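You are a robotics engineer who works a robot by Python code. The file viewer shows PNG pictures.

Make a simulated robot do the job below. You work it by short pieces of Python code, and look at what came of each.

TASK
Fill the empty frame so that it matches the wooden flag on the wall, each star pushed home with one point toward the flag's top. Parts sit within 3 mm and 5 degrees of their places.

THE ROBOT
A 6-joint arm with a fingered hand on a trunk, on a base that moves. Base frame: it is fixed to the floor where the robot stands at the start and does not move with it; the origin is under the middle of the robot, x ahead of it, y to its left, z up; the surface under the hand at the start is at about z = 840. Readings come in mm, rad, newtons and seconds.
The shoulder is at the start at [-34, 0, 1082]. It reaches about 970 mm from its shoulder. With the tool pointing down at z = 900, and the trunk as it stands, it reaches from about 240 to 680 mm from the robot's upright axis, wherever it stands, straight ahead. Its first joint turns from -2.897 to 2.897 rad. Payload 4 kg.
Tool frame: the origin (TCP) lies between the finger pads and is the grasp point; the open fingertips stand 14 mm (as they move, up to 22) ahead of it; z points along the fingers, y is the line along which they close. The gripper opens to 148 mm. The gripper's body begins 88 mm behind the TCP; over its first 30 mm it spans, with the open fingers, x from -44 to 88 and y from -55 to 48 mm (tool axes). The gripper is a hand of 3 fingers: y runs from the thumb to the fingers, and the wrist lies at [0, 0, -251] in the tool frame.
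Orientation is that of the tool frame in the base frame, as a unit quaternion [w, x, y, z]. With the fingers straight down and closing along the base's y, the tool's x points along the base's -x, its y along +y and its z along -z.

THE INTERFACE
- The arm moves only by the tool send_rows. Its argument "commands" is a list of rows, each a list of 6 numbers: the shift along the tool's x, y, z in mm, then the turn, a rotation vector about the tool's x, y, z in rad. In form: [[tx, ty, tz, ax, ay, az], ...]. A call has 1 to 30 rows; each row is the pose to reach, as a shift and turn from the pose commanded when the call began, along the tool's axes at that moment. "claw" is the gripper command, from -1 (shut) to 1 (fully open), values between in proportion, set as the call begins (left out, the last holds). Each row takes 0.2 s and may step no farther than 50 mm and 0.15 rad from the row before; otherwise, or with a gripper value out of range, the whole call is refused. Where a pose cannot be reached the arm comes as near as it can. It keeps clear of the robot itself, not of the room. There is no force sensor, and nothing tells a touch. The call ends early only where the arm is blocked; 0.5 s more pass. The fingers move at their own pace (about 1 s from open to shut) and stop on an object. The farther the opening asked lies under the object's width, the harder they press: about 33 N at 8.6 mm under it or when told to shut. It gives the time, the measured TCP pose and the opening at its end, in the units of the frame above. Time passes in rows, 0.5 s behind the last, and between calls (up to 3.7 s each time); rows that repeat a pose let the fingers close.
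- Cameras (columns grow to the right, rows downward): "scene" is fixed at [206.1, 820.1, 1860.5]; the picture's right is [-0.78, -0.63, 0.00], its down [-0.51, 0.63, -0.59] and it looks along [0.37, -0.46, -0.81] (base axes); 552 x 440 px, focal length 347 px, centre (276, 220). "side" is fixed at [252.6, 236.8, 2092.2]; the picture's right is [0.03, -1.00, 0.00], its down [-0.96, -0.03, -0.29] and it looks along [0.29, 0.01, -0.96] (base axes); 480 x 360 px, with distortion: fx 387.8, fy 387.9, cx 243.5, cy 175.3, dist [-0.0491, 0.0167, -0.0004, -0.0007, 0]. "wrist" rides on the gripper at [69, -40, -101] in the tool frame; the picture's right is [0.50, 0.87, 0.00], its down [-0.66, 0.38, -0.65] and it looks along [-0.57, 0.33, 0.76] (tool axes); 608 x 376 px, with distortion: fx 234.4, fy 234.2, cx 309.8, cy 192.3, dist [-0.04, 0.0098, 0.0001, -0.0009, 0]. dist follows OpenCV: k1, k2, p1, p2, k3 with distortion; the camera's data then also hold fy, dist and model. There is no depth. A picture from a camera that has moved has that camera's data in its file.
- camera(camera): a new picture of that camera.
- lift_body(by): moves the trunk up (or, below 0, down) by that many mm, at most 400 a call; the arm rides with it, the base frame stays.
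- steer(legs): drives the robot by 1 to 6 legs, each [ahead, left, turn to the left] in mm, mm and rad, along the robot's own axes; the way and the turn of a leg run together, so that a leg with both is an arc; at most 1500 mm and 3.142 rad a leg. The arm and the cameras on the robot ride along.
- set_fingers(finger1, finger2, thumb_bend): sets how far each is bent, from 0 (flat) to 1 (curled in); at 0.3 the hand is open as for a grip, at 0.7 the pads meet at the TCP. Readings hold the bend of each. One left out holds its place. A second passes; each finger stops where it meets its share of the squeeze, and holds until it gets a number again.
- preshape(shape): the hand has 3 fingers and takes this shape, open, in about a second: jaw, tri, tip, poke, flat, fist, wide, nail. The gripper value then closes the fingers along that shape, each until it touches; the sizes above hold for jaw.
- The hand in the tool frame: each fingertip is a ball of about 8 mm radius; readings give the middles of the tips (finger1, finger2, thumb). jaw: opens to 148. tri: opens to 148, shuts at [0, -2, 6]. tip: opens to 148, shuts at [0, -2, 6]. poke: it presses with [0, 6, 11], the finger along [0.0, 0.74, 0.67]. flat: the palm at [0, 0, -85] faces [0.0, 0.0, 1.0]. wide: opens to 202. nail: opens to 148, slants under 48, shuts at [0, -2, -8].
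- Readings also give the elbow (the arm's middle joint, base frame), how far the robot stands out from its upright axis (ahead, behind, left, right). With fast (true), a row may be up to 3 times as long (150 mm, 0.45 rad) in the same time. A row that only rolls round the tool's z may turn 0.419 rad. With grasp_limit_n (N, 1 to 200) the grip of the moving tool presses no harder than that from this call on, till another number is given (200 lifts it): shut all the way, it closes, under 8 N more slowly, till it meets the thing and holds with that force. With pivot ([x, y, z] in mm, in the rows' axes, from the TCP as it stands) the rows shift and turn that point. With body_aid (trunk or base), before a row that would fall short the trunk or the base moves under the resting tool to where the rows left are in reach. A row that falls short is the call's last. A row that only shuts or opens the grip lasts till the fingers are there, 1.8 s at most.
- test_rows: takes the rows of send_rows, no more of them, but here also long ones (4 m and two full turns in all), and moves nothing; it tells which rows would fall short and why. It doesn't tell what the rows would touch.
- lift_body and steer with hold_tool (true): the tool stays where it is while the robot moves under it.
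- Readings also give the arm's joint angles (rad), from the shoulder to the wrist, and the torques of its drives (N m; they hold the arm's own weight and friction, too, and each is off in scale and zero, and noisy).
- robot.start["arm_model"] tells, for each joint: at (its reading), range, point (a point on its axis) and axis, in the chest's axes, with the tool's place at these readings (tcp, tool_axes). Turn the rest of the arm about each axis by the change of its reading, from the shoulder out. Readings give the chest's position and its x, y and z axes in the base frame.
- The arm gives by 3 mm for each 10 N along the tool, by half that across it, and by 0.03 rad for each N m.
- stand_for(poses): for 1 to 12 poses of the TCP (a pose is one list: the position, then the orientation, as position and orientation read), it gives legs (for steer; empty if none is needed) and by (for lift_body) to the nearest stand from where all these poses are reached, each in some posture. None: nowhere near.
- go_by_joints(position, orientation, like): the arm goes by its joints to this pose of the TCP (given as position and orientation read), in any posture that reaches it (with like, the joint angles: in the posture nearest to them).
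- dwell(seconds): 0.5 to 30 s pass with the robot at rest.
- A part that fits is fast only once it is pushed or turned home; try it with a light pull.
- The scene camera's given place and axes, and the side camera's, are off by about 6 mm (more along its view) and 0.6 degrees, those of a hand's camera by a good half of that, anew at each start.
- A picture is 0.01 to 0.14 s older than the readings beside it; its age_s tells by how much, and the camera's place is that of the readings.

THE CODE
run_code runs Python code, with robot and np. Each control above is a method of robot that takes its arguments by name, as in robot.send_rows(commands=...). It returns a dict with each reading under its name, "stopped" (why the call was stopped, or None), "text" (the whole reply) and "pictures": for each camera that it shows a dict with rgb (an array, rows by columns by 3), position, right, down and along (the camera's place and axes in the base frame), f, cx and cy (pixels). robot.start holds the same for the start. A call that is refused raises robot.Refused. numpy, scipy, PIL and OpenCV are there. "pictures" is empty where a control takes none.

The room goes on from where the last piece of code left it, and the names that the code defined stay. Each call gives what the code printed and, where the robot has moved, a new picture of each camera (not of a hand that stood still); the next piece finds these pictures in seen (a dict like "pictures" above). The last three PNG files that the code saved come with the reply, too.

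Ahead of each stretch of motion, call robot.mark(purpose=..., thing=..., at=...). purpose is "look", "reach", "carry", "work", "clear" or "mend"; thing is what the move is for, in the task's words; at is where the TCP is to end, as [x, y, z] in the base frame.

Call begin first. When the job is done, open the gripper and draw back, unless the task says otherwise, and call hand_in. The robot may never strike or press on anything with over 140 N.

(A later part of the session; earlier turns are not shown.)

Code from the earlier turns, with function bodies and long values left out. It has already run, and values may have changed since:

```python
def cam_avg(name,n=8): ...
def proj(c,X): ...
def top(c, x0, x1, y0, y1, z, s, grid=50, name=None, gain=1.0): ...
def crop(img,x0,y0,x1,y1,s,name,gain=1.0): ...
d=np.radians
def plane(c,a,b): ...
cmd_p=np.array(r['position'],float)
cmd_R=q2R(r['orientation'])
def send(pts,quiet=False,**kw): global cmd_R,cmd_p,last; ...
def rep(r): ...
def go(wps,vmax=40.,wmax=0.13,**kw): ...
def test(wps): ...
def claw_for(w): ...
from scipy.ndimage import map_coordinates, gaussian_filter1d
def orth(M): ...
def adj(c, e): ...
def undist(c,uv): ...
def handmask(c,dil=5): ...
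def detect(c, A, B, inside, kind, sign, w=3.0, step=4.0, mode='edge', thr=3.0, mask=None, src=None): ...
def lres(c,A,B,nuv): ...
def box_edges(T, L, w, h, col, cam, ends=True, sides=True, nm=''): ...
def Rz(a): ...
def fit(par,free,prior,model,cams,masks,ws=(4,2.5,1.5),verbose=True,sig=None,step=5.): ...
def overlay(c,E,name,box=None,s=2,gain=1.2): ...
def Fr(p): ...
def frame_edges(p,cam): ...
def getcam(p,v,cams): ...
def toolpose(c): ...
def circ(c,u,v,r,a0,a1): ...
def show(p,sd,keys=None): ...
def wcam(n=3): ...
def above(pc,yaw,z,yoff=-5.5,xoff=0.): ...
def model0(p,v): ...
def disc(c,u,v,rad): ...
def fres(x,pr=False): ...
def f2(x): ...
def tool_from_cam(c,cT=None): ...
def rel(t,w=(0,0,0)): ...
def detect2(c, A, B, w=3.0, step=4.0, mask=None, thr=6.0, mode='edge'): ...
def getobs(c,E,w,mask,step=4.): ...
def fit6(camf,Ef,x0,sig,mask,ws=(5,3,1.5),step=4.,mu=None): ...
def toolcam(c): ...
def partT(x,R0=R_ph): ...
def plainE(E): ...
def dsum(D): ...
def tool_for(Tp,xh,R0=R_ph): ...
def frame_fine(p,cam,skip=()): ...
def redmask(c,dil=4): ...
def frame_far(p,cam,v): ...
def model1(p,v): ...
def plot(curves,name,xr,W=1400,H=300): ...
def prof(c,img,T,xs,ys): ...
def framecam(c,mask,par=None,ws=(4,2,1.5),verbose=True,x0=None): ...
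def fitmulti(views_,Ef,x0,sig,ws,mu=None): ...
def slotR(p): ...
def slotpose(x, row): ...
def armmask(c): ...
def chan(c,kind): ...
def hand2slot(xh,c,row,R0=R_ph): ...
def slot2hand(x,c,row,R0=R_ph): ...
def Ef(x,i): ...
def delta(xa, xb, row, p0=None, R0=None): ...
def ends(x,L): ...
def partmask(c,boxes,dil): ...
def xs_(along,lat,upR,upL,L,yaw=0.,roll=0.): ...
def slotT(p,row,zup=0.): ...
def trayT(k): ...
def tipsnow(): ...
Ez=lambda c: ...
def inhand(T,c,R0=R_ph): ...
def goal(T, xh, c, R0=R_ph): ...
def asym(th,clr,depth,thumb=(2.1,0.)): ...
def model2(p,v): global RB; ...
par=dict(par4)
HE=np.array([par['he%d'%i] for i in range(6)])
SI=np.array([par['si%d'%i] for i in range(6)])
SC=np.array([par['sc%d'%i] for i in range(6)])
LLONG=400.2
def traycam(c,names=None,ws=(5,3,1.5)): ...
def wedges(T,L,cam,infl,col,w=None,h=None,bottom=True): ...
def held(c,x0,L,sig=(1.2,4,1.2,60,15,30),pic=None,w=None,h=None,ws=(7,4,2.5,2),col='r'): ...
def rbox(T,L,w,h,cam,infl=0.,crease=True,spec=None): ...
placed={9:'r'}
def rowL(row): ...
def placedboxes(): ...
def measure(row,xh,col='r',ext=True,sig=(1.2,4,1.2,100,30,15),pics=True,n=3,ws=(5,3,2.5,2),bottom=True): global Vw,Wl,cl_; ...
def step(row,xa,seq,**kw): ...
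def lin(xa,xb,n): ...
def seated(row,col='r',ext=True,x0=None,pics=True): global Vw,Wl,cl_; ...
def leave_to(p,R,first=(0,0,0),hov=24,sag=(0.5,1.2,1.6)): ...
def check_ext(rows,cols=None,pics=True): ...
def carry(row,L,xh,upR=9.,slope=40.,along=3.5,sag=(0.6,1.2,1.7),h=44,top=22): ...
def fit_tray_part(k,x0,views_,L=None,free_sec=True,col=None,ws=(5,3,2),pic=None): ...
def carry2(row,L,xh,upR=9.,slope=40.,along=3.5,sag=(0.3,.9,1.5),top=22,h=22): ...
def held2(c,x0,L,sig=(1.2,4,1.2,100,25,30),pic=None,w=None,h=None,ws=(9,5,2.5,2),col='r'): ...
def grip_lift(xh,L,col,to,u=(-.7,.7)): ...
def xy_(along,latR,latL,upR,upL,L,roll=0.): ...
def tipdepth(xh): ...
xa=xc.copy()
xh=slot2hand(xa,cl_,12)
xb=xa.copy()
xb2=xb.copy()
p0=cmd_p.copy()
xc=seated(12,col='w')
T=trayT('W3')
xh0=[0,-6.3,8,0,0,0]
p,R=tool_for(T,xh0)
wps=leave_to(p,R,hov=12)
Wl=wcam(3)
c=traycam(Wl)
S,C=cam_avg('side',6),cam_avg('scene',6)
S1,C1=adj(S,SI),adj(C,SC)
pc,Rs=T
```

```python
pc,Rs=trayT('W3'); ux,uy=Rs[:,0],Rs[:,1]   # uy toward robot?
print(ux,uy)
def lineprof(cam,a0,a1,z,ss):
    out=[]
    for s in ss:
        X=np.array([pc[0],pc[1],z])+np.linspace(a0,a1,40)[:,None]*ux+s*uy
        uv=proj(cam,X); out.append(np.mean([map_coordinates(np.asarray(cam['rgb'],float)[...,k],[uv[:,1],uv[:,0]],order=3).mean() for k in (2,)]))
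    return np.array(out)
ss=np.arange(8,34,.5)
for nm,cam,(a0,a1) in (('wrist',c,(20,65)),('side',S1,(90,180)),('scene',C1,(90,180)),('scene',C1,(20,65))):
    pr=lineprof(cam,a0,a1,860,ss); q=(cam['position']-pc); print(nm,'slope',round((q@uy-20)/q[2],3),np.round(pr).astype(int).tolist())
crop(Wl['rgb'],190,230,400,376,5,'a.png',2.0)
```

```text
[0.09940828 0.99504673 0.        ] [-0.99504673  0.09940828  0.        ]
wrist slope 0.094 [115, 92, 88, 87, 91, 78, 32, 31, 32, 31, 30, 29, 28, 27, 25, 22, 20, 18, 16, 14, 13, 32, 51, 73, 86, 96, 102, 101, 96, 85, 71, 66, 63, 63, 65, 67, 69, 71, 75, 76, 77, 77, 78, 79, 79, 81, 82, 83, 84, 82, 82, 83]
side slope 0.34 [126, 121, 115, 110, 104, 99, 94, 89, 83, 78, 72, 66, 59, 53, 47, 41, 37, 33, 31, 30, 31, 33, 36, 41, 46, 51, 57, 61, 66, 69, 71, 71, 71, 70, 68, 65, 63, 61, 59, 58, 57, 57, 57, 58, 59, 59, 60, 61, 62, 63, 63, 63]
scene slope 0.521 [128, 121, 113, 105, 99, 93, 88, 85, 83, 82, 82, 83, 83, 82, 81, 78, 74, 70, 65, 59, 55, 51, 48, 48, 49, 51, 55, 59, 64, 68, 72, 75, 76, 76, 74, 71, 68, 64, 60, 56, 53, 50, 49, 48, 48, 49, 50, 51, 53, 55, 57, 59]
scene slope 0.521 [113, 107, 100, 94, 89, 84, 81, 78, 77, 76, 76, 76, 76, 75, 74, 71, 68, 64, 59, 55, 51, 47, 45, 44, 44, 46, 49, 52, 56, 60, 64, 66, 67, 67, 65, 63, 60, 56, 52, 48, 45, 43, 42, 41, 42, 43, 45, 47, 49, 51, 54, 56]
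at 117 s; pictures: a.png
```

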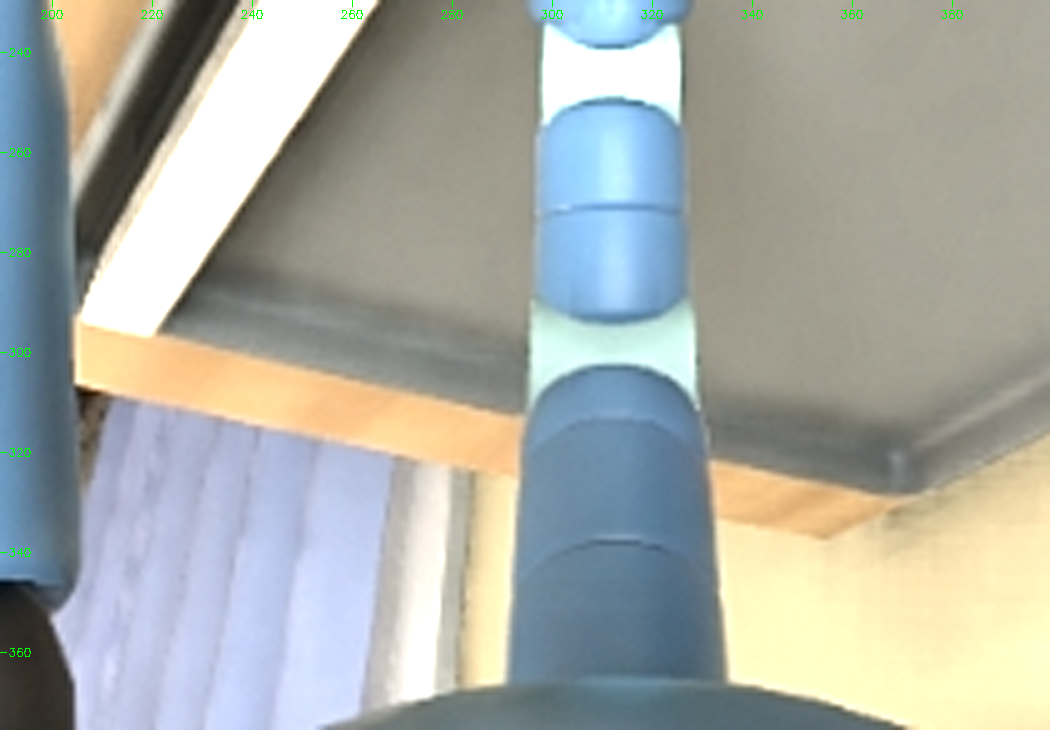

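```python
T=trayT('W3')
p,R=goal(T,[0,-6.0,7.2,0,0,0],c); yv=R[:,1]
r=send([(p+[0,0,5],R),(p+[0,0,.3],R),(p+yv*3+[0,0,-1],R),(p+yv*6.5+[0,0,-2.8],R),(p+yv*8+[0,0,-4.3],R)])
Wl=wcam(3); c=adj(Wl,HE)
x=fit_tray_part('W3',[par['W3x']+7,par['W3y']-.7,d(par['W3a'])*1e3],[(c,handmask(Wl,2),1,4,.3)],ws=(9,5,3,2))
x=fit_tray_part('W3',x[:3],[(c,handmask(Wl,2),1,4,.3)],free_sec=False,ws=(3,2))
xh=inhand((np.array([x[0],par['W3y']-.7,par['zt']]),Rz(x[2]/1000+np.pi)),c); print(xh.round(1))
xh2,ok=held2(Wl,xh,LLONG,col='w',pic='a.png')
```

```text
t 118.3 pos [664.7, -154.1, 872.1] err [-4.   0.3  8.5] rot err(mrad, base) [ 2.6 18.9 -4.4] w 32.8 jaw [0.62, 0.61, 0.61] [[20.1, 11.9, 5.8], [-20.5, 11.7, 5.7], [0.2, -27.8, 6.3]] q [0.166, 0.993, 0.0, 1.206, 0.01, 0.888, -0.113] trunk [-315.0, 2.0]
W3 [  657.37  -157.4  -1668.88    -1.96    -1.05    68.2 ] [ 0.13  4.24  0.71  0.31  1.7  19.88] ['st1:90/0.02/0.13 sb-1:78/-0.05/0.18 sc-1:38/0.12/0.46 et1:3/0.02/0.29']
W3 [  656.5   -154.75 -1669.17    -0.      -0.       0.02] [0.07 0.57 0.67 0.01 0.01 0.3 ] ['st1:91/0.03/0.10 sb-1:73/-0.07/0.08 sc-1:81/0.03/0.22 et1:3/0.01/0.05']
[ -1.   -9.5  12.4 -16.4   1.3  -2.6]
in hand [ -1.   -9.6  12.4 -23.4   2.3  -2.8  -0. ] sb1:74/-0.01/0.07 sc1:83/0.04/0.21 st-1:89/0.02/0.11 et-1:3/-0.01/0.02
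at 118 s; pictures: scene, wrist, side, a.png
```

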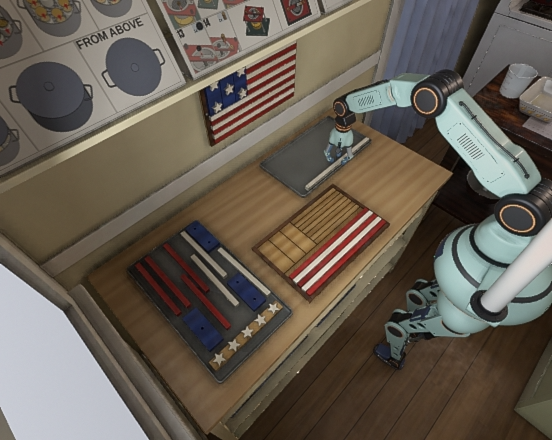

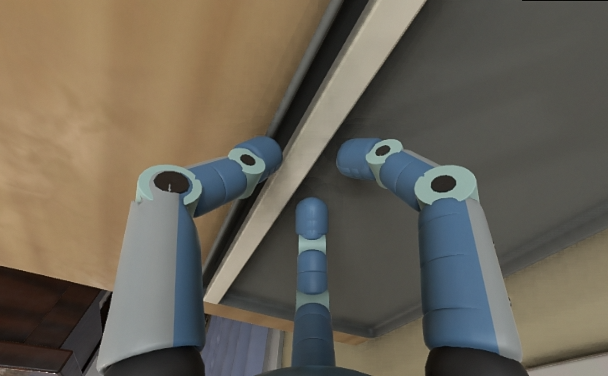

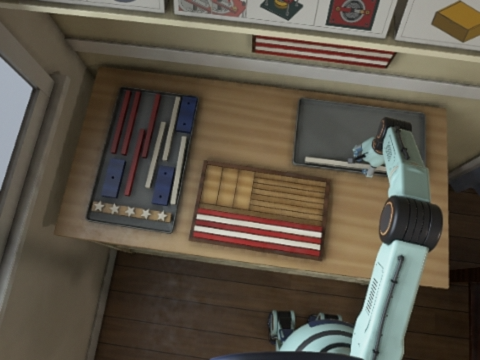

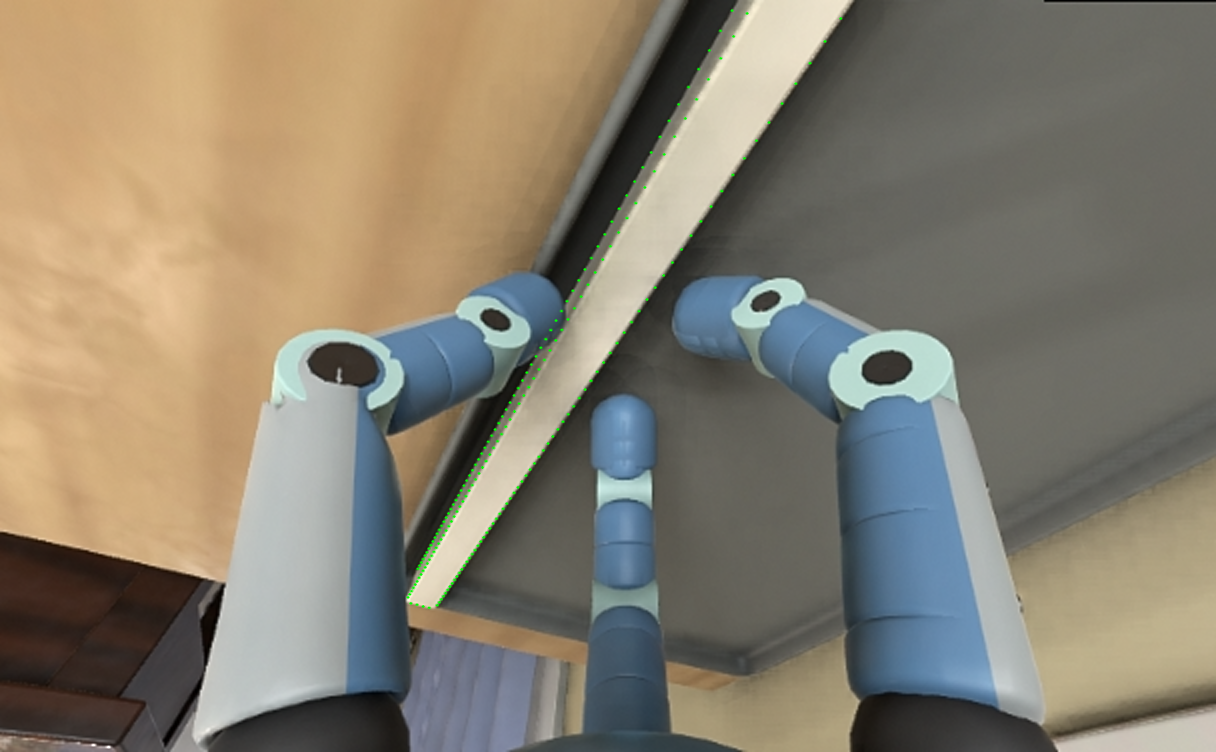

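```python
robot.mark(purpose='mend',thing='long white stripe',at=[float(v) for v in cmd_p+yv*7])
p0=cmd_p.copy()
def at(s,zb): return (np.r_[(p0+yv*(10.5-s))[:2],zb+6+1.3],cmd_R)
r=send([at(16.5,863),at(16,866.8),at(13,865.6),at(10,863.6),at(7,861.2),at(4,858.4),at(3.6,856.3)])
Wl=wcam(3); c=adj(Wl,HE)
xh,ok=held2(Wl,[-1,-7,2,0,0,0],LLONG,col='w',pic='a.png',sig=(1.2,4,1.2,10,5,30))
```

```text
t 120.1 pos [675.6, -154.6, 864.1] err [0.  0.5 0.5] rot err(mrad, base) [ 1.6 -0.8 -4.4] w 33.8 jaw [0.62, 0.61, 0.6] [[20.1, 11.9, 5.8], [-20.5, 11.7, 5.7], [-0.3, -24.8, 4.9]] q [0.166, 1.018, 0.0, 1.182, 0.014, 0.869, -0.115] trunk [-315.0, 2.0]
in hand [ -0.8  -8.6   2.9  -1.6   2.3 -19.8  -0. ] sb1:75/-0.00/0.06 sc1:87/0.02/0.19 st-1:92/-0.00/0.07 et-1:3/-0.00/0.04
at 120 s; pictures: scene, wrist, side, a.png
```

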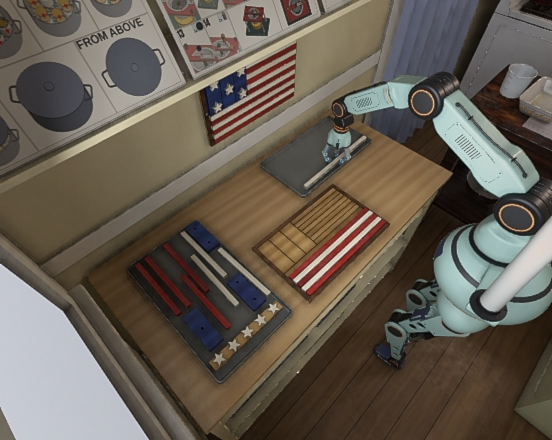

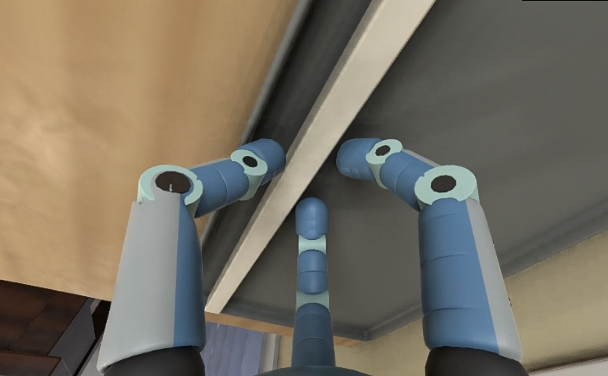

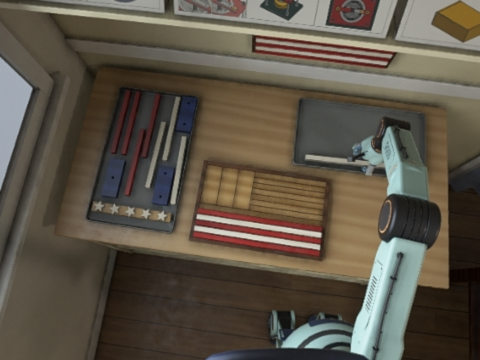

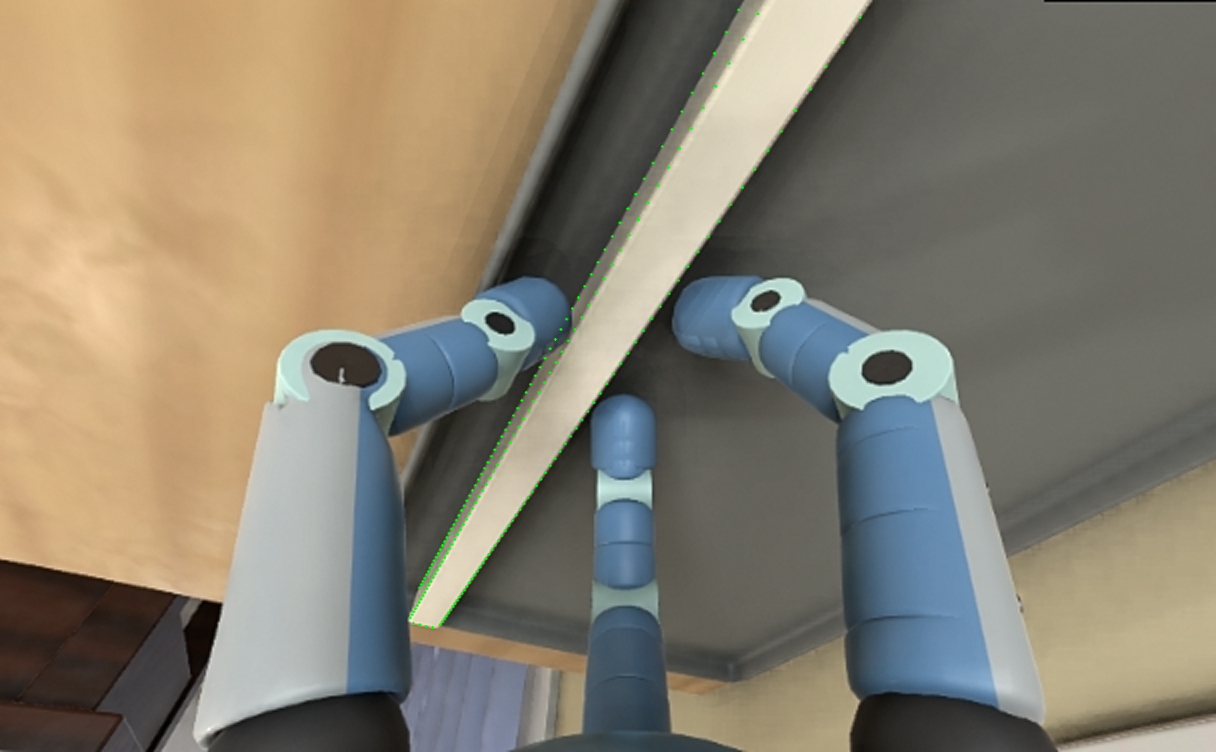

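```python
def grip_lift(xh,L,col,to,u=(-.7,.7),dz=0.,w=17,lim=15):
    r=send([(cmd_p+[0,0,dz],cmd_R)]*(3 if dz else 1),claw=claw_for(w),grasp_limit_n=lim)
    robot.mark(purpose='carry',thing=to[0],at=[float(v) for v in to[1]])
    r=go([(cmd_p+[0,0,14],cmd_R,7),(cmd_p+[5*u[0],5*u[1],28],cmd_R,16)])
    x0=np.array(xh,float); x0[1]=-5.5; x0[2]-=1.2; x0[3]-=70; x0[5]=0
    return held2(wcam(3),x0,L,col=col,pic='b.png',ws=(12,7,4,2.5,2))
robot.mark(purpose='reach',thing='long white stripe',at=[float(v) for v in cmd_p])
pto=tool_for(slotpose(xs_(0,0,1.4,25,LLONG),8),[0,-5.5,2.5,-80,0,0])[0]
xh,ok=grip_lift(xh,LLONG,'w',('long white stripe',pto),dz=-.9); print(ok)
```

```text
t 121.5 pos [675.5, -155.9, 862.1] err [-0.1 -0.8 -0.6] rot err(mrad, base) [ 1.6 -0.8 -4.4] w 21.2 jaw [0.71, 0.71, 0.63] [[6.0, 7.5, 2.3], [-5.5, 7.8, 1.0], [-0.1, -19.0, 4.6]] q [0.164, 1.019, 0.0, 1.182, 0.014, 0.867, -0.115] trunk [-315.0, 2.0]
t 122.6 pos [671.8, -153.5, 888.4] err [-0.3 -1.9 -2.3] rot err(mrad, base) [ 1.5 -3.7 -4.3] w 21.0 jaw [0.71, 0.71, 0.63] [[6.0, 7.5, 2.3], [-5.5, 7.8, 1.0], [-0.1, -19.0, 4.6]] q [0.161, 0.962, 0.0, 1.215, 0.012, 0.892, -0.112] trunk [-315.0, 2.0]
in hand [ -0.9  -6.2   1.3 -79.2   2.2 -12.5   0. ] sb1:73/0.00/0.05 sc1:81/0.04/0.18 st-1:80/0.03/0.10 et-1:3/0.04/0.04
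True
at 123 s; pictures: scene, wrist, side, b.png
```

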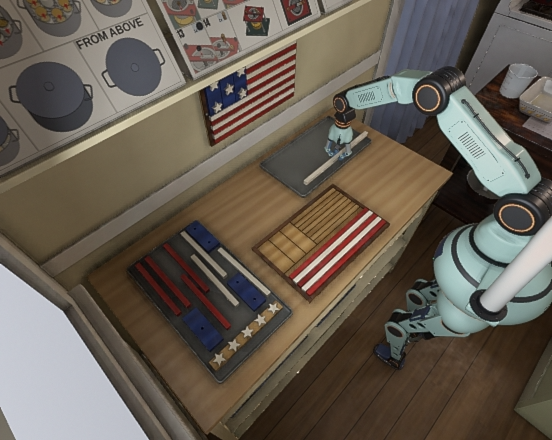

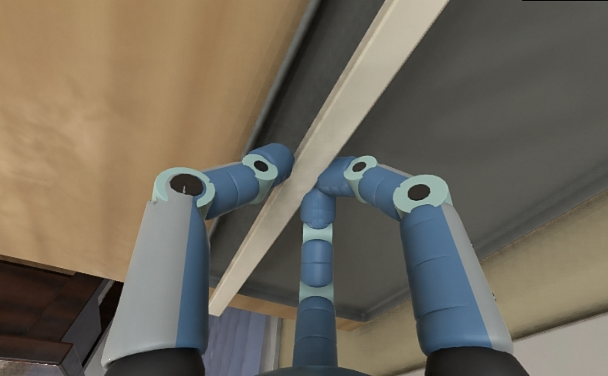

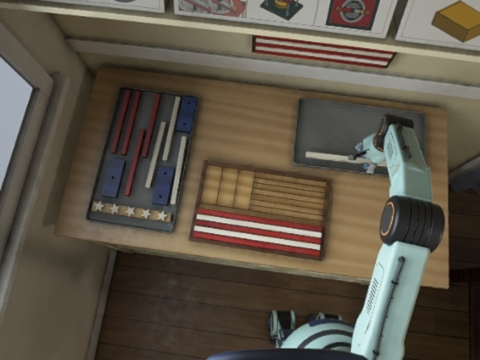

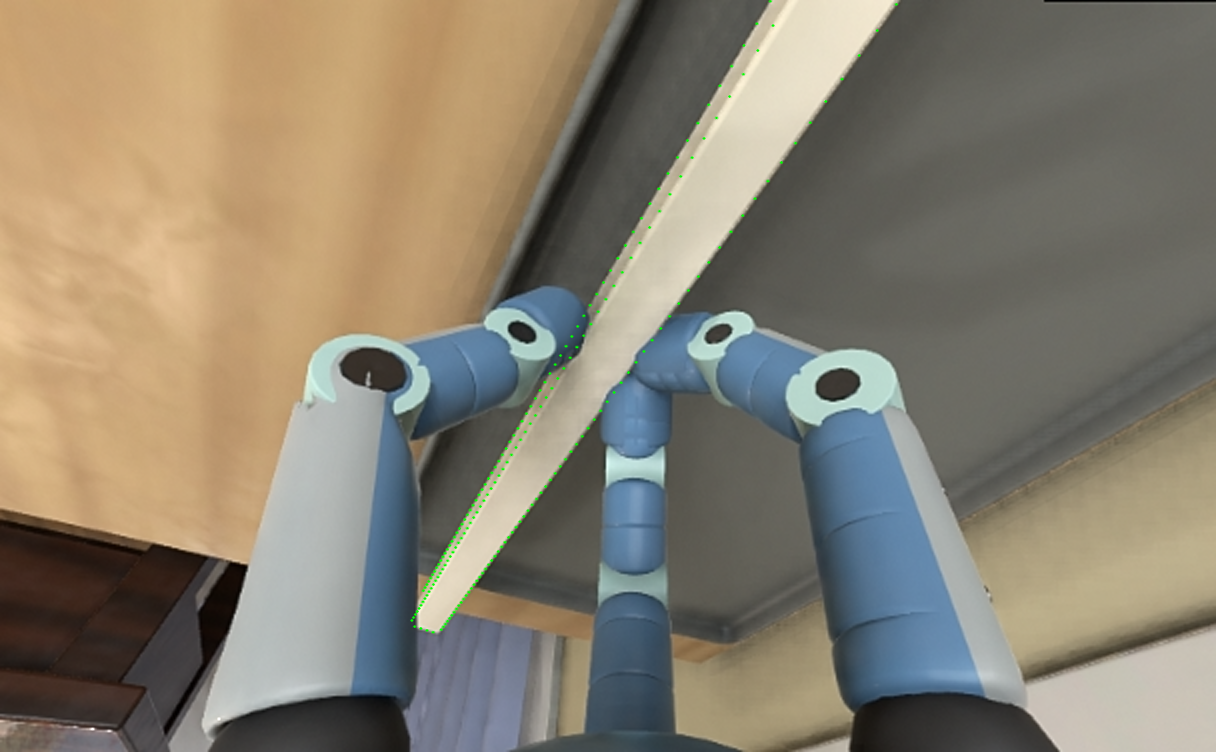

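```python
intray=[]; L=LLONG
r=go(carry2(8,L,xh,upR=12,slope=50,along=3.5,top=26,h=22))
xc=measure(8,xh,col='w'); print(tipdepth(slot2hand(xc,cl_,8)))
```

```text
t 125.9 pos [489.8, 195.8, 888.9] err [-1.  -0.2 -1.9] rot err(mrad, base) [-1.6  0.2 -0.3] w 21.3 jaw [0.71, 0.71, 0.63] [[6.0, 7.5, 2.3], [-5.6, 6.7, 2.2], [-0.1, -19.0, 4.6]] q [-0.463, 0.696, 0.0, 1.822, 0.087, 0.604, 0.482] trunk [-315.0, 2.0]
frame cam [ 1.19 -0.63  1.01 -1.22 -0.36 -1.57] [0.1  0.07 0.03 0.33 0.44 0.28] 313 mad 0.09
wrist: right end: lat -0.75 up 13.39 | left end: lat -1.73 up 30.67 | along 3.50 roll -3 | sd [1.2 0.2 0.7 9.4 3.5 1. ] | hand [ -0.8  -6.2   1.5 -81.9  -3.1 -12.2]
     sb1:74/-0.01/0.05 sc1:82/0.04/0.14 st-1:80/0.02/0.14 et-1:3/-0.08/0.05
all:   right end: lat -0.77 up 13.38 | left end: lat -1.59 up 31.46 | along 3.58 roll -2 [-0.   0.2  0. ]
[[  6.4 -12.9  -3.1]
 [ -5.6 -13.3  -2.6]
 [  0.1  13.6  -3.8]]
at 126 s; pictures: scene, wrist, side, a.png
```

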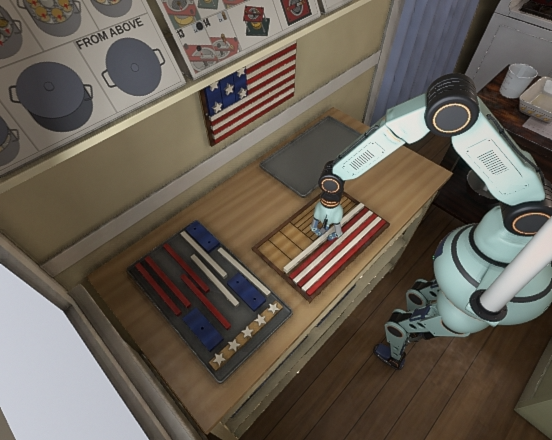

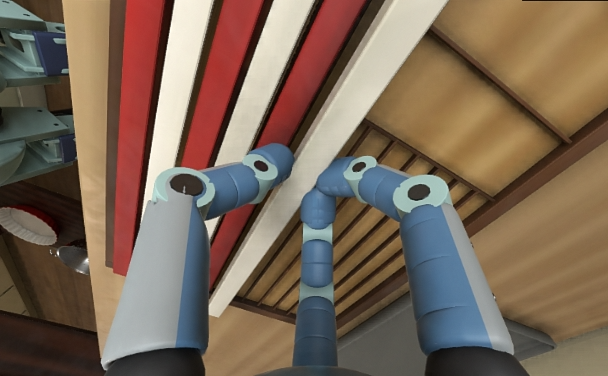

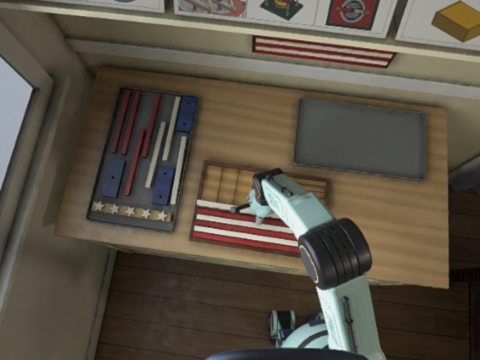

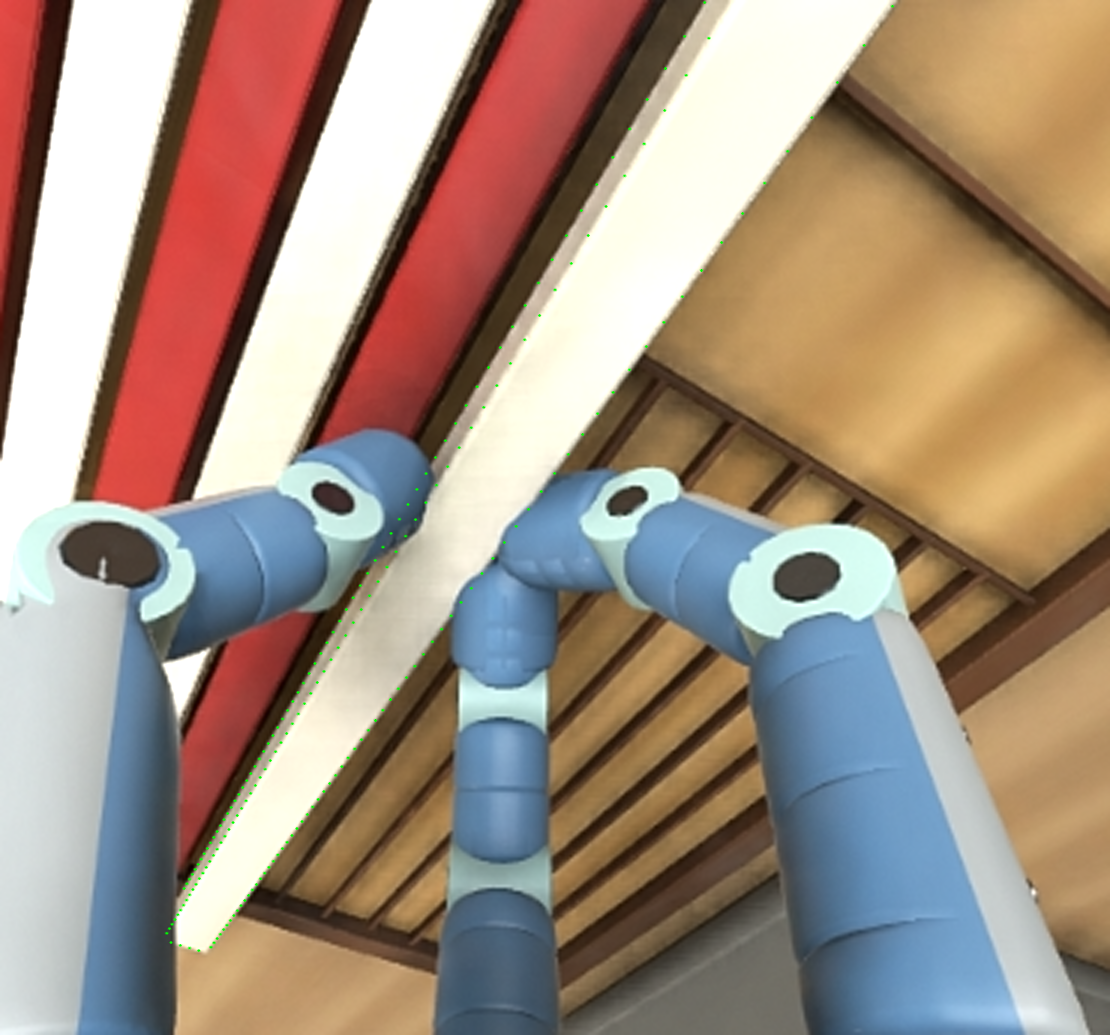

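```python
xh=slot2hand(xc,cl_,8)
r=step(8,xc,[xy_(3.3,0,-.3,9,28.5,L),xy_(3,.1,.1,5.3,26.5,L)])
xc=measure(8,xh,col='w',ext=False,pics=False)
if abs(xc[1]-xc[5]*L/2e3-.1)<.55:
    xh=slot2hand(xc,cl_,8)
    r=step(8,xc,[xy_(3,.1,.1,3.2,26.5,L),xy_(2.7,.1,.1,1.0,26.5,L)])
    xc=measure(8,xh,col='w')
```

```text
t 126.7 pos [489.1, 195.9, 882.4] err [-0.3  0.2 -2.3] rot err(mrad, base) [-5.7  3.8 -2.8] w 21.3 jaw [0.71, 0.71, 0.63] [[6.0, 7.5, 2.3], [-5.6, 6.7, 2.2], [-0.1, -19.0, 4.6]] q [-0.459, 0.712, 0.0, 1.819, 0.105, 0.595, 0.463] trunk [-315.0, 2.0]
frame cam [ 0.71 -0.39  0.97 -1.03 -2.39  0.02] [0.09 0.07 0.03 0.3  0.41 0.27] 332 mad 0.11
wrist: right end: lat 0.79 up 4.62 | left end: lat -2.95 up 25.85 | along 3.68 roll 3 | sd [1.2 0.2 0.7 9.4 3.4 1. ] | hand [ -0.8  -6.3   1.5 -82.6   0.2  -5.3]
     sb1:75/-0.00/0.08 sc1:81/-0.00/0.16 st-1:80/0.01/0.11 et-1:2/0.01/0.01
at 127 s; pictures: scene, wrist, side
```

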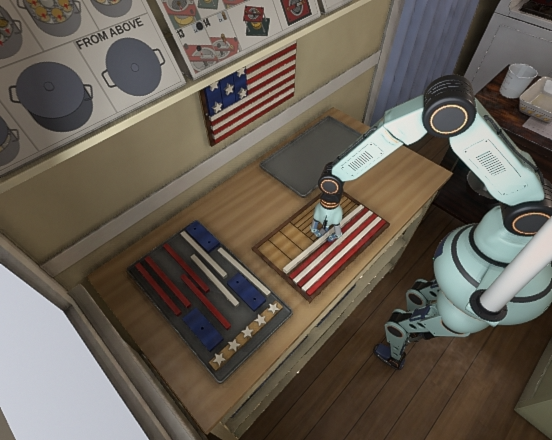

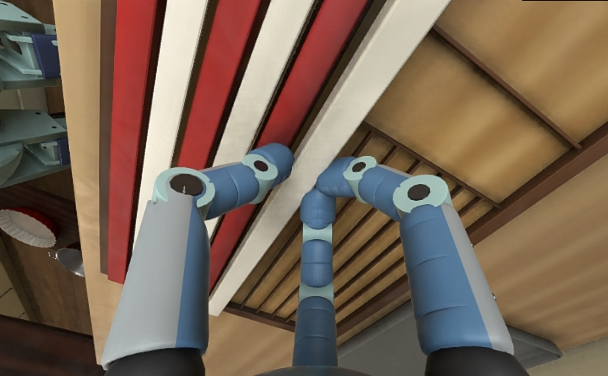

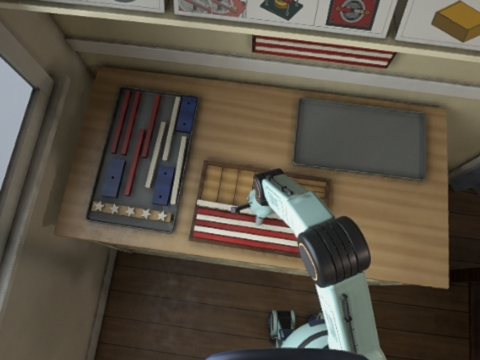

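```python
xh=slot2hand(xc,cl_,8)
r=step(8,xc,[xy_(3.2,0,0,5.0,26.3,L)])
xc=measure(8,xh,col='w',ext=False,pics=False)
if abs(xc[1]-xc[5]*L/2e3-.1)<.55:
    xh=slot2hand(xc,cl_,8)
    r=step(8,xc,[xy_(3,.1,.1,3.2,26.5,L),xy_(2.7,.1,.1,1.0,26.5,L)])
    xc=measure(8,xh,col='w')
```

```text
t 127.3 pos [488.4, 195.5, 883.6] err [ 0.2  0.1 -1.5] rot err(mrad, base) [0.3 0.5 0.3] w 21.3 jaw [0.71, 0.71, 0.63] [[6.0, 7.5, 2.3], [-5.6, 6.7, 2.2], [-0.1, -19.0, 4.6]] q [-0.457, 0.707, 0.0, 1.827, 0.106, 0.585, 0.445] trunk [-315.0, 2.0]
frame cam [ 0.44  0.3  -0.2  -0.86 -1.24  0.34] [0.09 0.07 0.03 0.3  0.4  0.27] 339 mad 0.11
wrist: right end: lat -1.10 up 4.38 | left end: lat 0.78 up 27.36 | along 2.61 roll -1 | sd [1.2 0.2 0.7 9.3 3.4 1.1] | hand [ -0.7  -6.3   1.5 -82.3  -0.   -5.3]
     sb1:75/-0.00/0.06 sc1:81/0.02/0.15 st-1:80/0.01/0.10 et-1:2/0.01/0.04
at 127 s; pictures: scene, wrist, side
```

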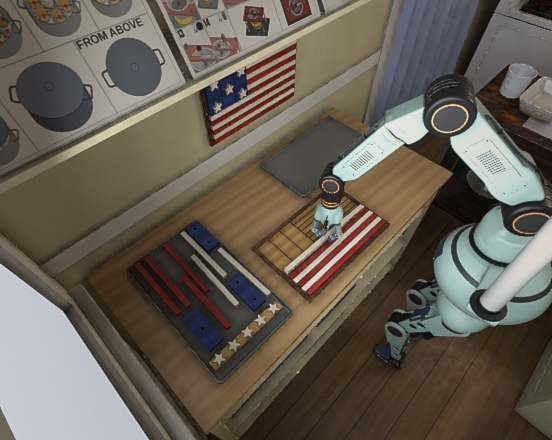

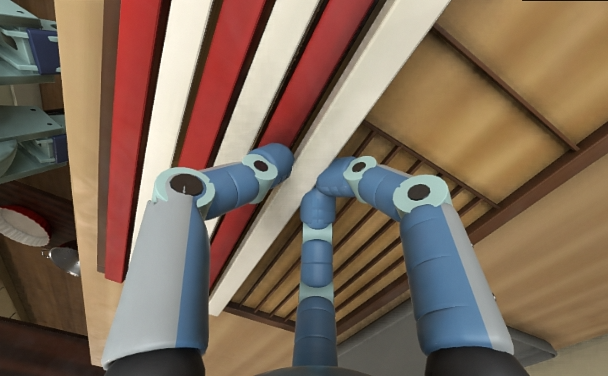

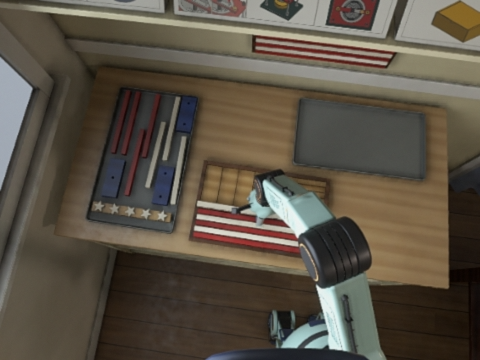

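```python
xh=slot2hand(xc,cl_,8)
r=step(8,xc,[xy_(2.6,.1,.2,4.2,27,L),xy_(2.6,.1,.2,2.6,27,L),xy_(2.4,.1,.2,1.0,27,L)])
xc=measure(8,xh,col='w')
```

```text
t 128.3 pos [488.4, 195.4, 881.7] err [ 0.5  0.2 -1.6] rot err(mrad, base) [-6.2  1.8 -3.8] w 21.3 jaw [0.71, 0.71, 0.63] [[6.0, 7.5, 2.3], [-5.6, 6.7, 2.2], [-0.1, -19.0, 4.6]] q [-0.457, 0.709, 0.0, 1.831, 0.108, 0.579, 0.452] trunk [-315.0, 2.0]
frame cam [ 1.53  0.72 -0.89 -1.88  0.16 -1.17] [0.09 0.07 0.03 0.3  0.41 0.26] 336 mad 0.11
wrist: right end: lat 0.77 up 3.52 | left end: lat 0.24 up 24.97 | along 2.35 roll -2 | sd [1.2 0.2 0.7 9.4 3.4 1. ] | hand [ -0.7  -6.3   1.4 -82.6  -3.3  -7.5]
     sb1:75/-0.01/0.07 sc1:81/0.01/0.18 st-1:80/0.02/0.10 et-1:2/0.00/0.00
all:   right end: lat 0.85 up 3.57 | left end: lat 0.28 up 25.64 | along 2.51 roll -1 [-0.   0.2 -0.1]
at 128 s; pictures: scene, wrist, side, a.png
```

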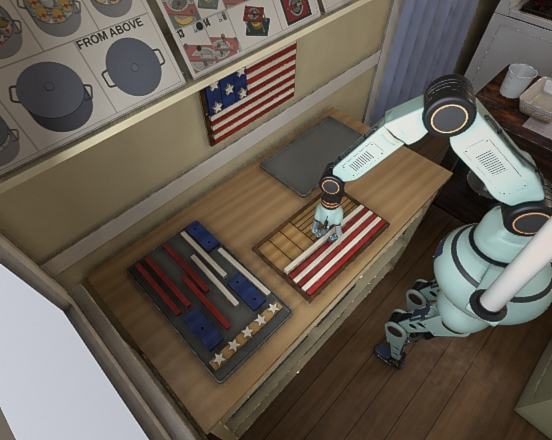

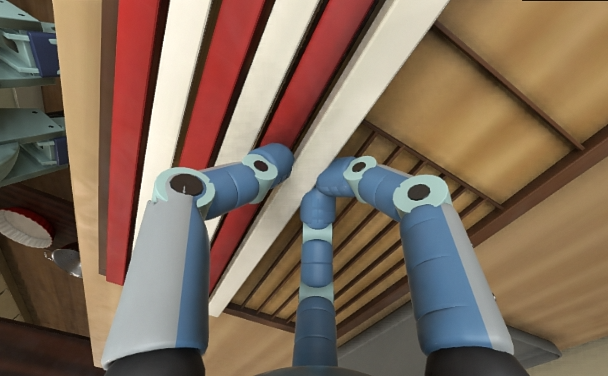

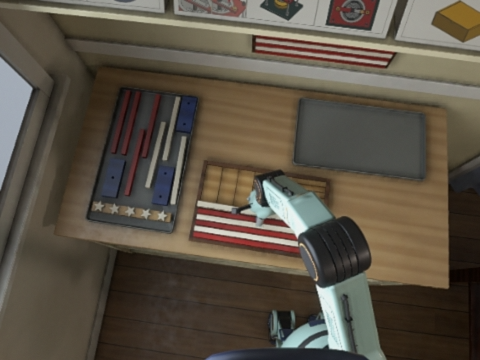

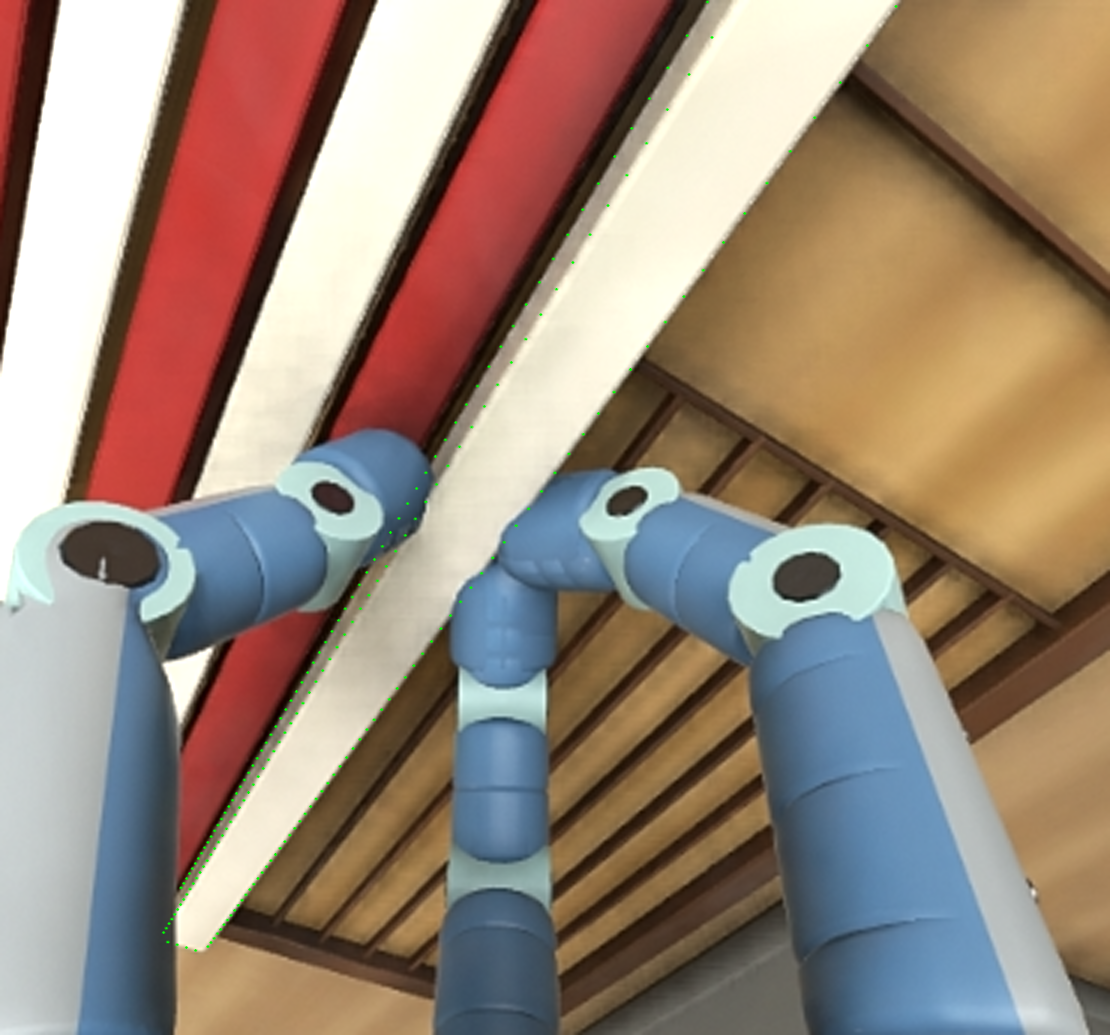

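```python
xh=slot2hand(xc,cl_,8)
r=step(8,xc,[xy_(2,.0,.1,2.8,26,L),xy_(1.2,0,.1,1.0,27,L)])
xc=measure(8,xh,col='w',pics=False)
```

```text
t 129.0 pos [487.1, 193.4, 881.4] err [-1.1 -0.5 -1.7] rot err(mrad, base) [ 1.2  4.7 -1.8] w 21.3 jaw [0.71, 0.71, 0.63] [[6.0, 7.5, 2.3], [-5.6, 6.7, 2.2], [0.0, -19.0, 6.2]] q [-0.447, 0.707, 0.0, 1.838, 0.143, 0.574, 0.408] trunk [-315.0, 2.0]
frame cam [ 0.4   0.13  1.02 -2.79 -0.43  1.99] [0.09 0.07 0.03 0.3  0.4  0.26] 341 mad 0.11
wrist: right end: lat 0.40 up 0.11 | left end: lat 1.56 up 28.04 | along 1.04 roll 4 | sd [1.1 0.2 0.7 9.4 3.4 1.1] | hand [ -0.6  -6.3   1.4 -82.1  -4.3 -11.3]
     sb1:75/-0.01/0.09 sc1:82/0.03/0.17 st-1:80/0.01/0.10 et-1:2/0.01/0.03
all:   right end: lat 0.50 up 0.21 | left end: lat 1.64 up 28.91 | along 1.24 roll 3 [-0.   0.2 -0.1]
at 129 s; pictures: scene, wrist, side
```

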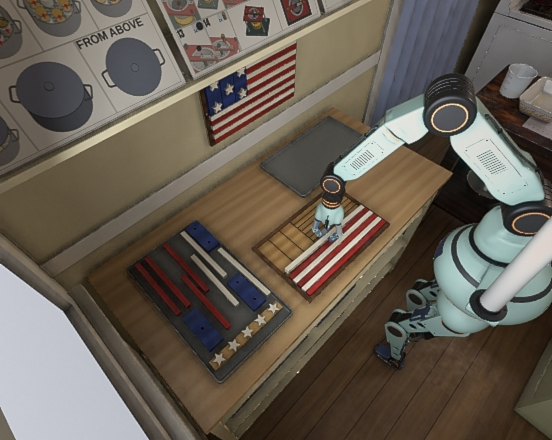

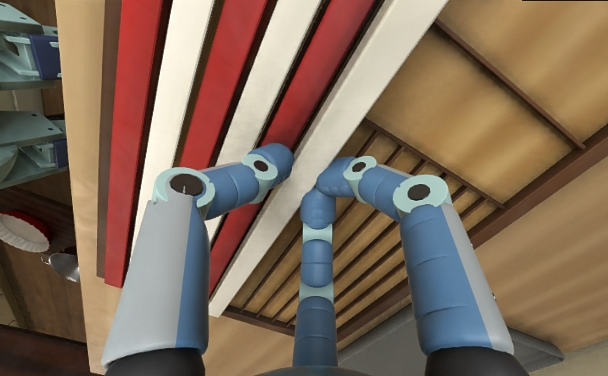

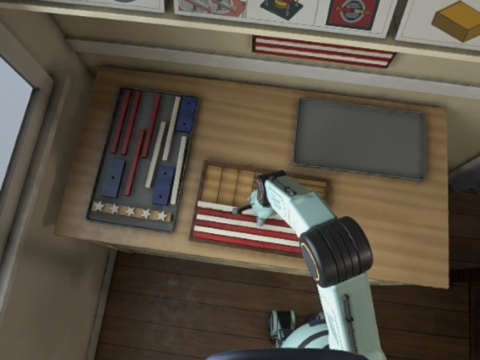

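```python
xh=slot2hand(xc,cl_,8)
r=step(8,xc,[xy_(-.2,.2,.7,.5,27,L),xy_(-1.4,.2,.3,.5,26,L)])
xc=measure(8,xh,col='w',pics=False)
```

```text
t 129.5 pos [487.4, 190.5, 881.0] err [-1.2 -0.9 -1.2] rot err(mrad, base) [ 0.   0.9 -0.4] w 21.3 jaw [0.71, 0.71, 0.63] [[6.0, 7.5, 2.3], [-5.6, 6.7, 2.2], [0.0, -19.0, 6.2]] q [-0.445, 0.703, 0.0, 1.847, 0.131, 0.565, 0.417] trunk [-315.0, 2.0]
frame cam [ 0.15  1.02  0.15 -0.84 -1.48 -0.5 ] [0.09 0.07 0.03 0.3  0.39 0.26] 341 mad 0.10
wrist: right end: lat 0.63 up 0.26 | left end: lat 0.99 up 27.68 | along -1.49 roll -2 | sd [1.2 0.2 0.7 9.4 3.4 1.1] | hand [ -0.6  -6.3   1.4 -81.6  -1.   -8.5]
     sb1:74/0.00/0.08 sc1:82/0.01/0.15 st-1:80/-0.00/0.11 et-1:2/0.00/0.07
all:   right end: lat 0.69 up 0.51 | left end: lat 1.18 up 28.73 | along -0.93 roll -2 [-0.   0.2 -0. ]
at 130 s; pictures: scene, wrist, side
```

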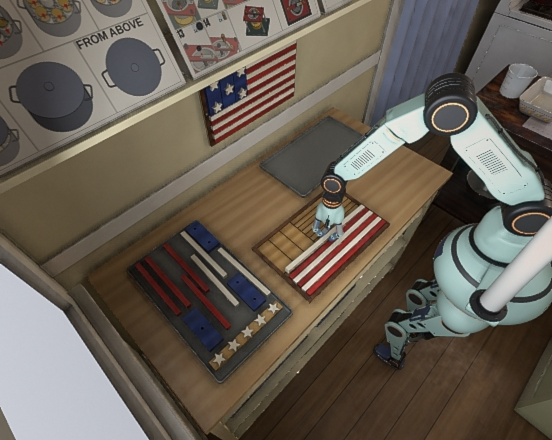

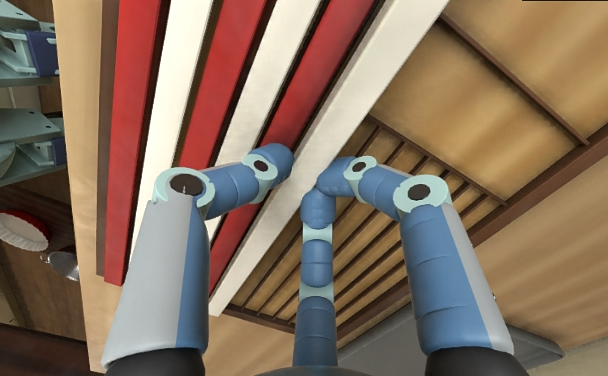

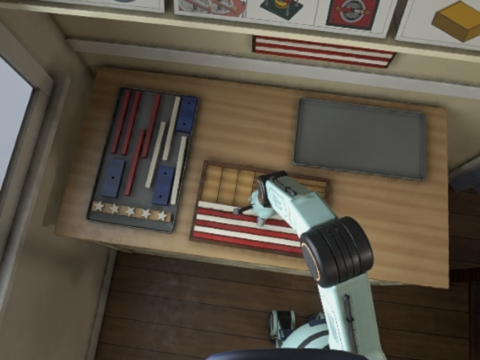

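```python
robot.mark(purpose='clear',thing='long white stripe',at=[float(v) for v in cmd_p+[0,0,3]])
p0=cmd_p.copy()
r=send([(p0+[.3,0,.3],cmd_R),(p0+[.3,0,1.5],cmd_R),(p0+[.3,0,3],cmd_R)],claw=claw_for(32))
xc=seated(8,col='w')
```

```text
t 131.2 pos [487.8, 189.5, 883.7] err [-1.1 -1.9 -1.5] rot err(mrad, base) [ 0.2  3.8 -1.8] w 31.9 jaw [0.62, 0.63, 0.61] [[18.7, 11.2, 5.1], [-18.9, 12.1, 5.6], [0.2, -23.8, 5.9]] q [-0.443, 0.698, 0.0, 1.845, 0.129, 0.572, 0.417] trunk [-315.0, 2.0]
frame cam [-0.74  0.    0.16 -1.41  0.23 -1.07] [0.09 0.07 0.03 0.31 0.41 0.27] 383 mad 0.10
wrist: right end: lat -0.12 up -0.02 | left end: lat 0.21 up -1.19 | along -0.01 roll 2 | sd [ 0.6  0.2  1.  25.4  4.8  1.4]
     sc1:87/0.04/0.14 st-1:91/-0.01/0.07 et-1:3/0.00/0.01
all:   right end: lat 0.51 up 0.46 | left end: lat 0.82 up 4.70 | along 0.31 roll -127 [-0.2 -1.1 -0.3]
at 131 s; pictures: scene, wrist, side, a.png
```

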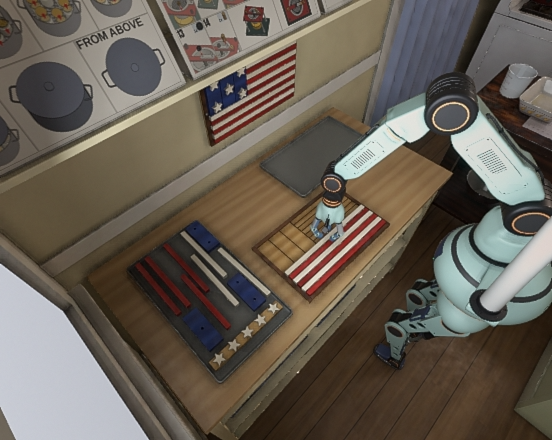

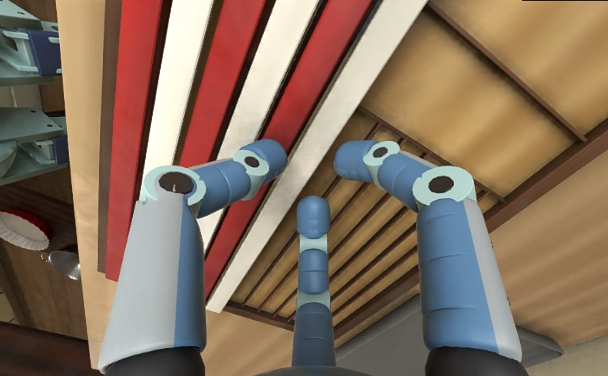

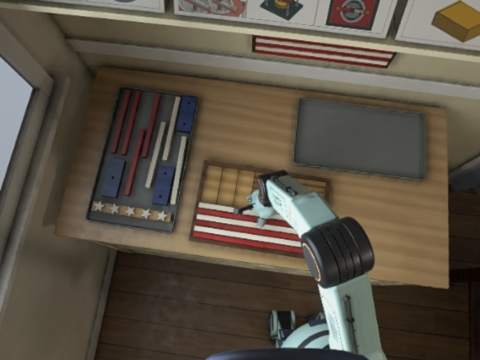

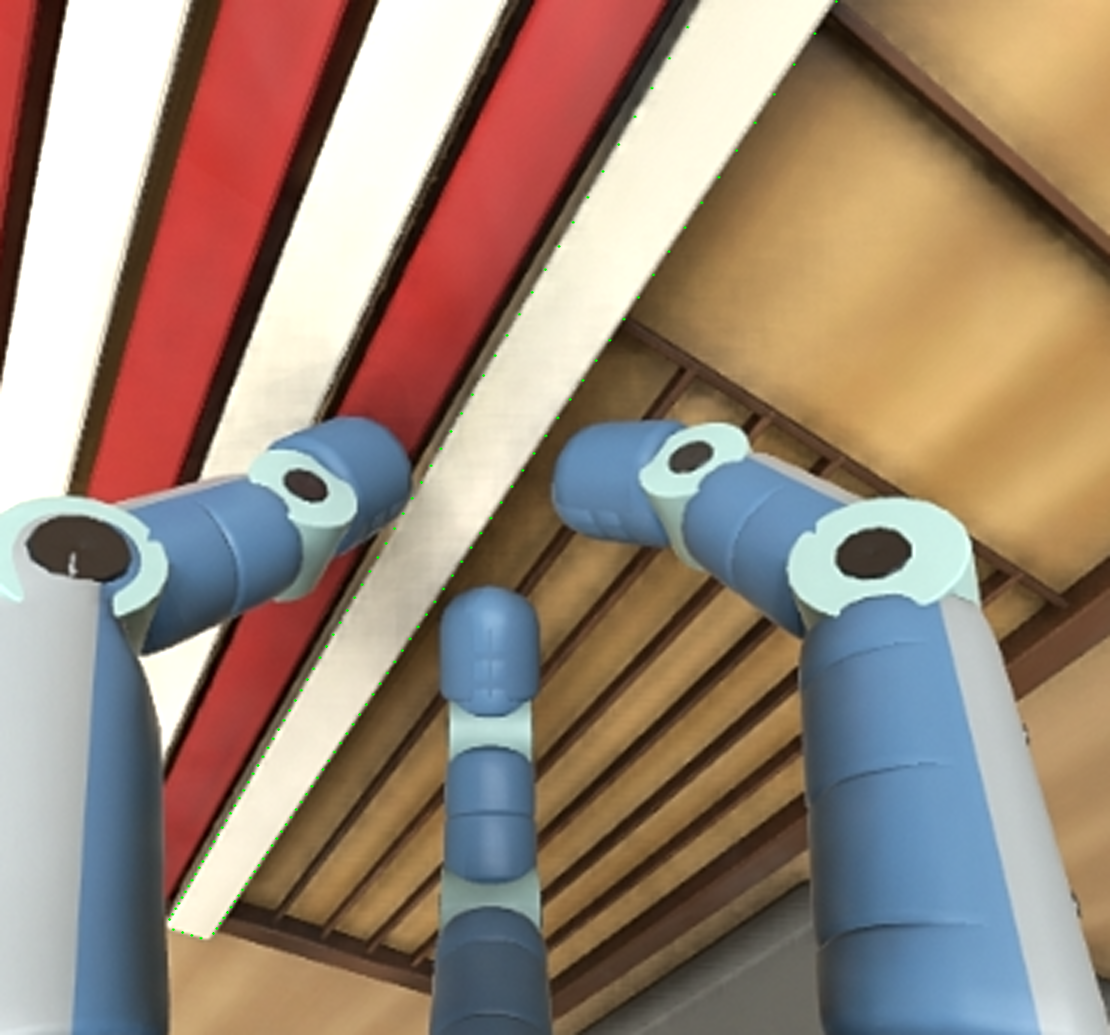

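```python
placed[8]='w'
SL,CL=cam_avg('side',16),cam_avg('scene',16); SL1,CL1=adj(SL,SI),adj(CL,SC)
a=top(SL1,430,950,400,790,860,2.4,name='a.png',gain=1.7)
b=top(CL1,430,950,400,790,860,2.4,name='b.png',gain=1.7)
crop(CL['rgb'],190,30,310,150,8,'c.png',1.6)
```

```text
at 131 s; pictures: a.png, b.png, c.png
```

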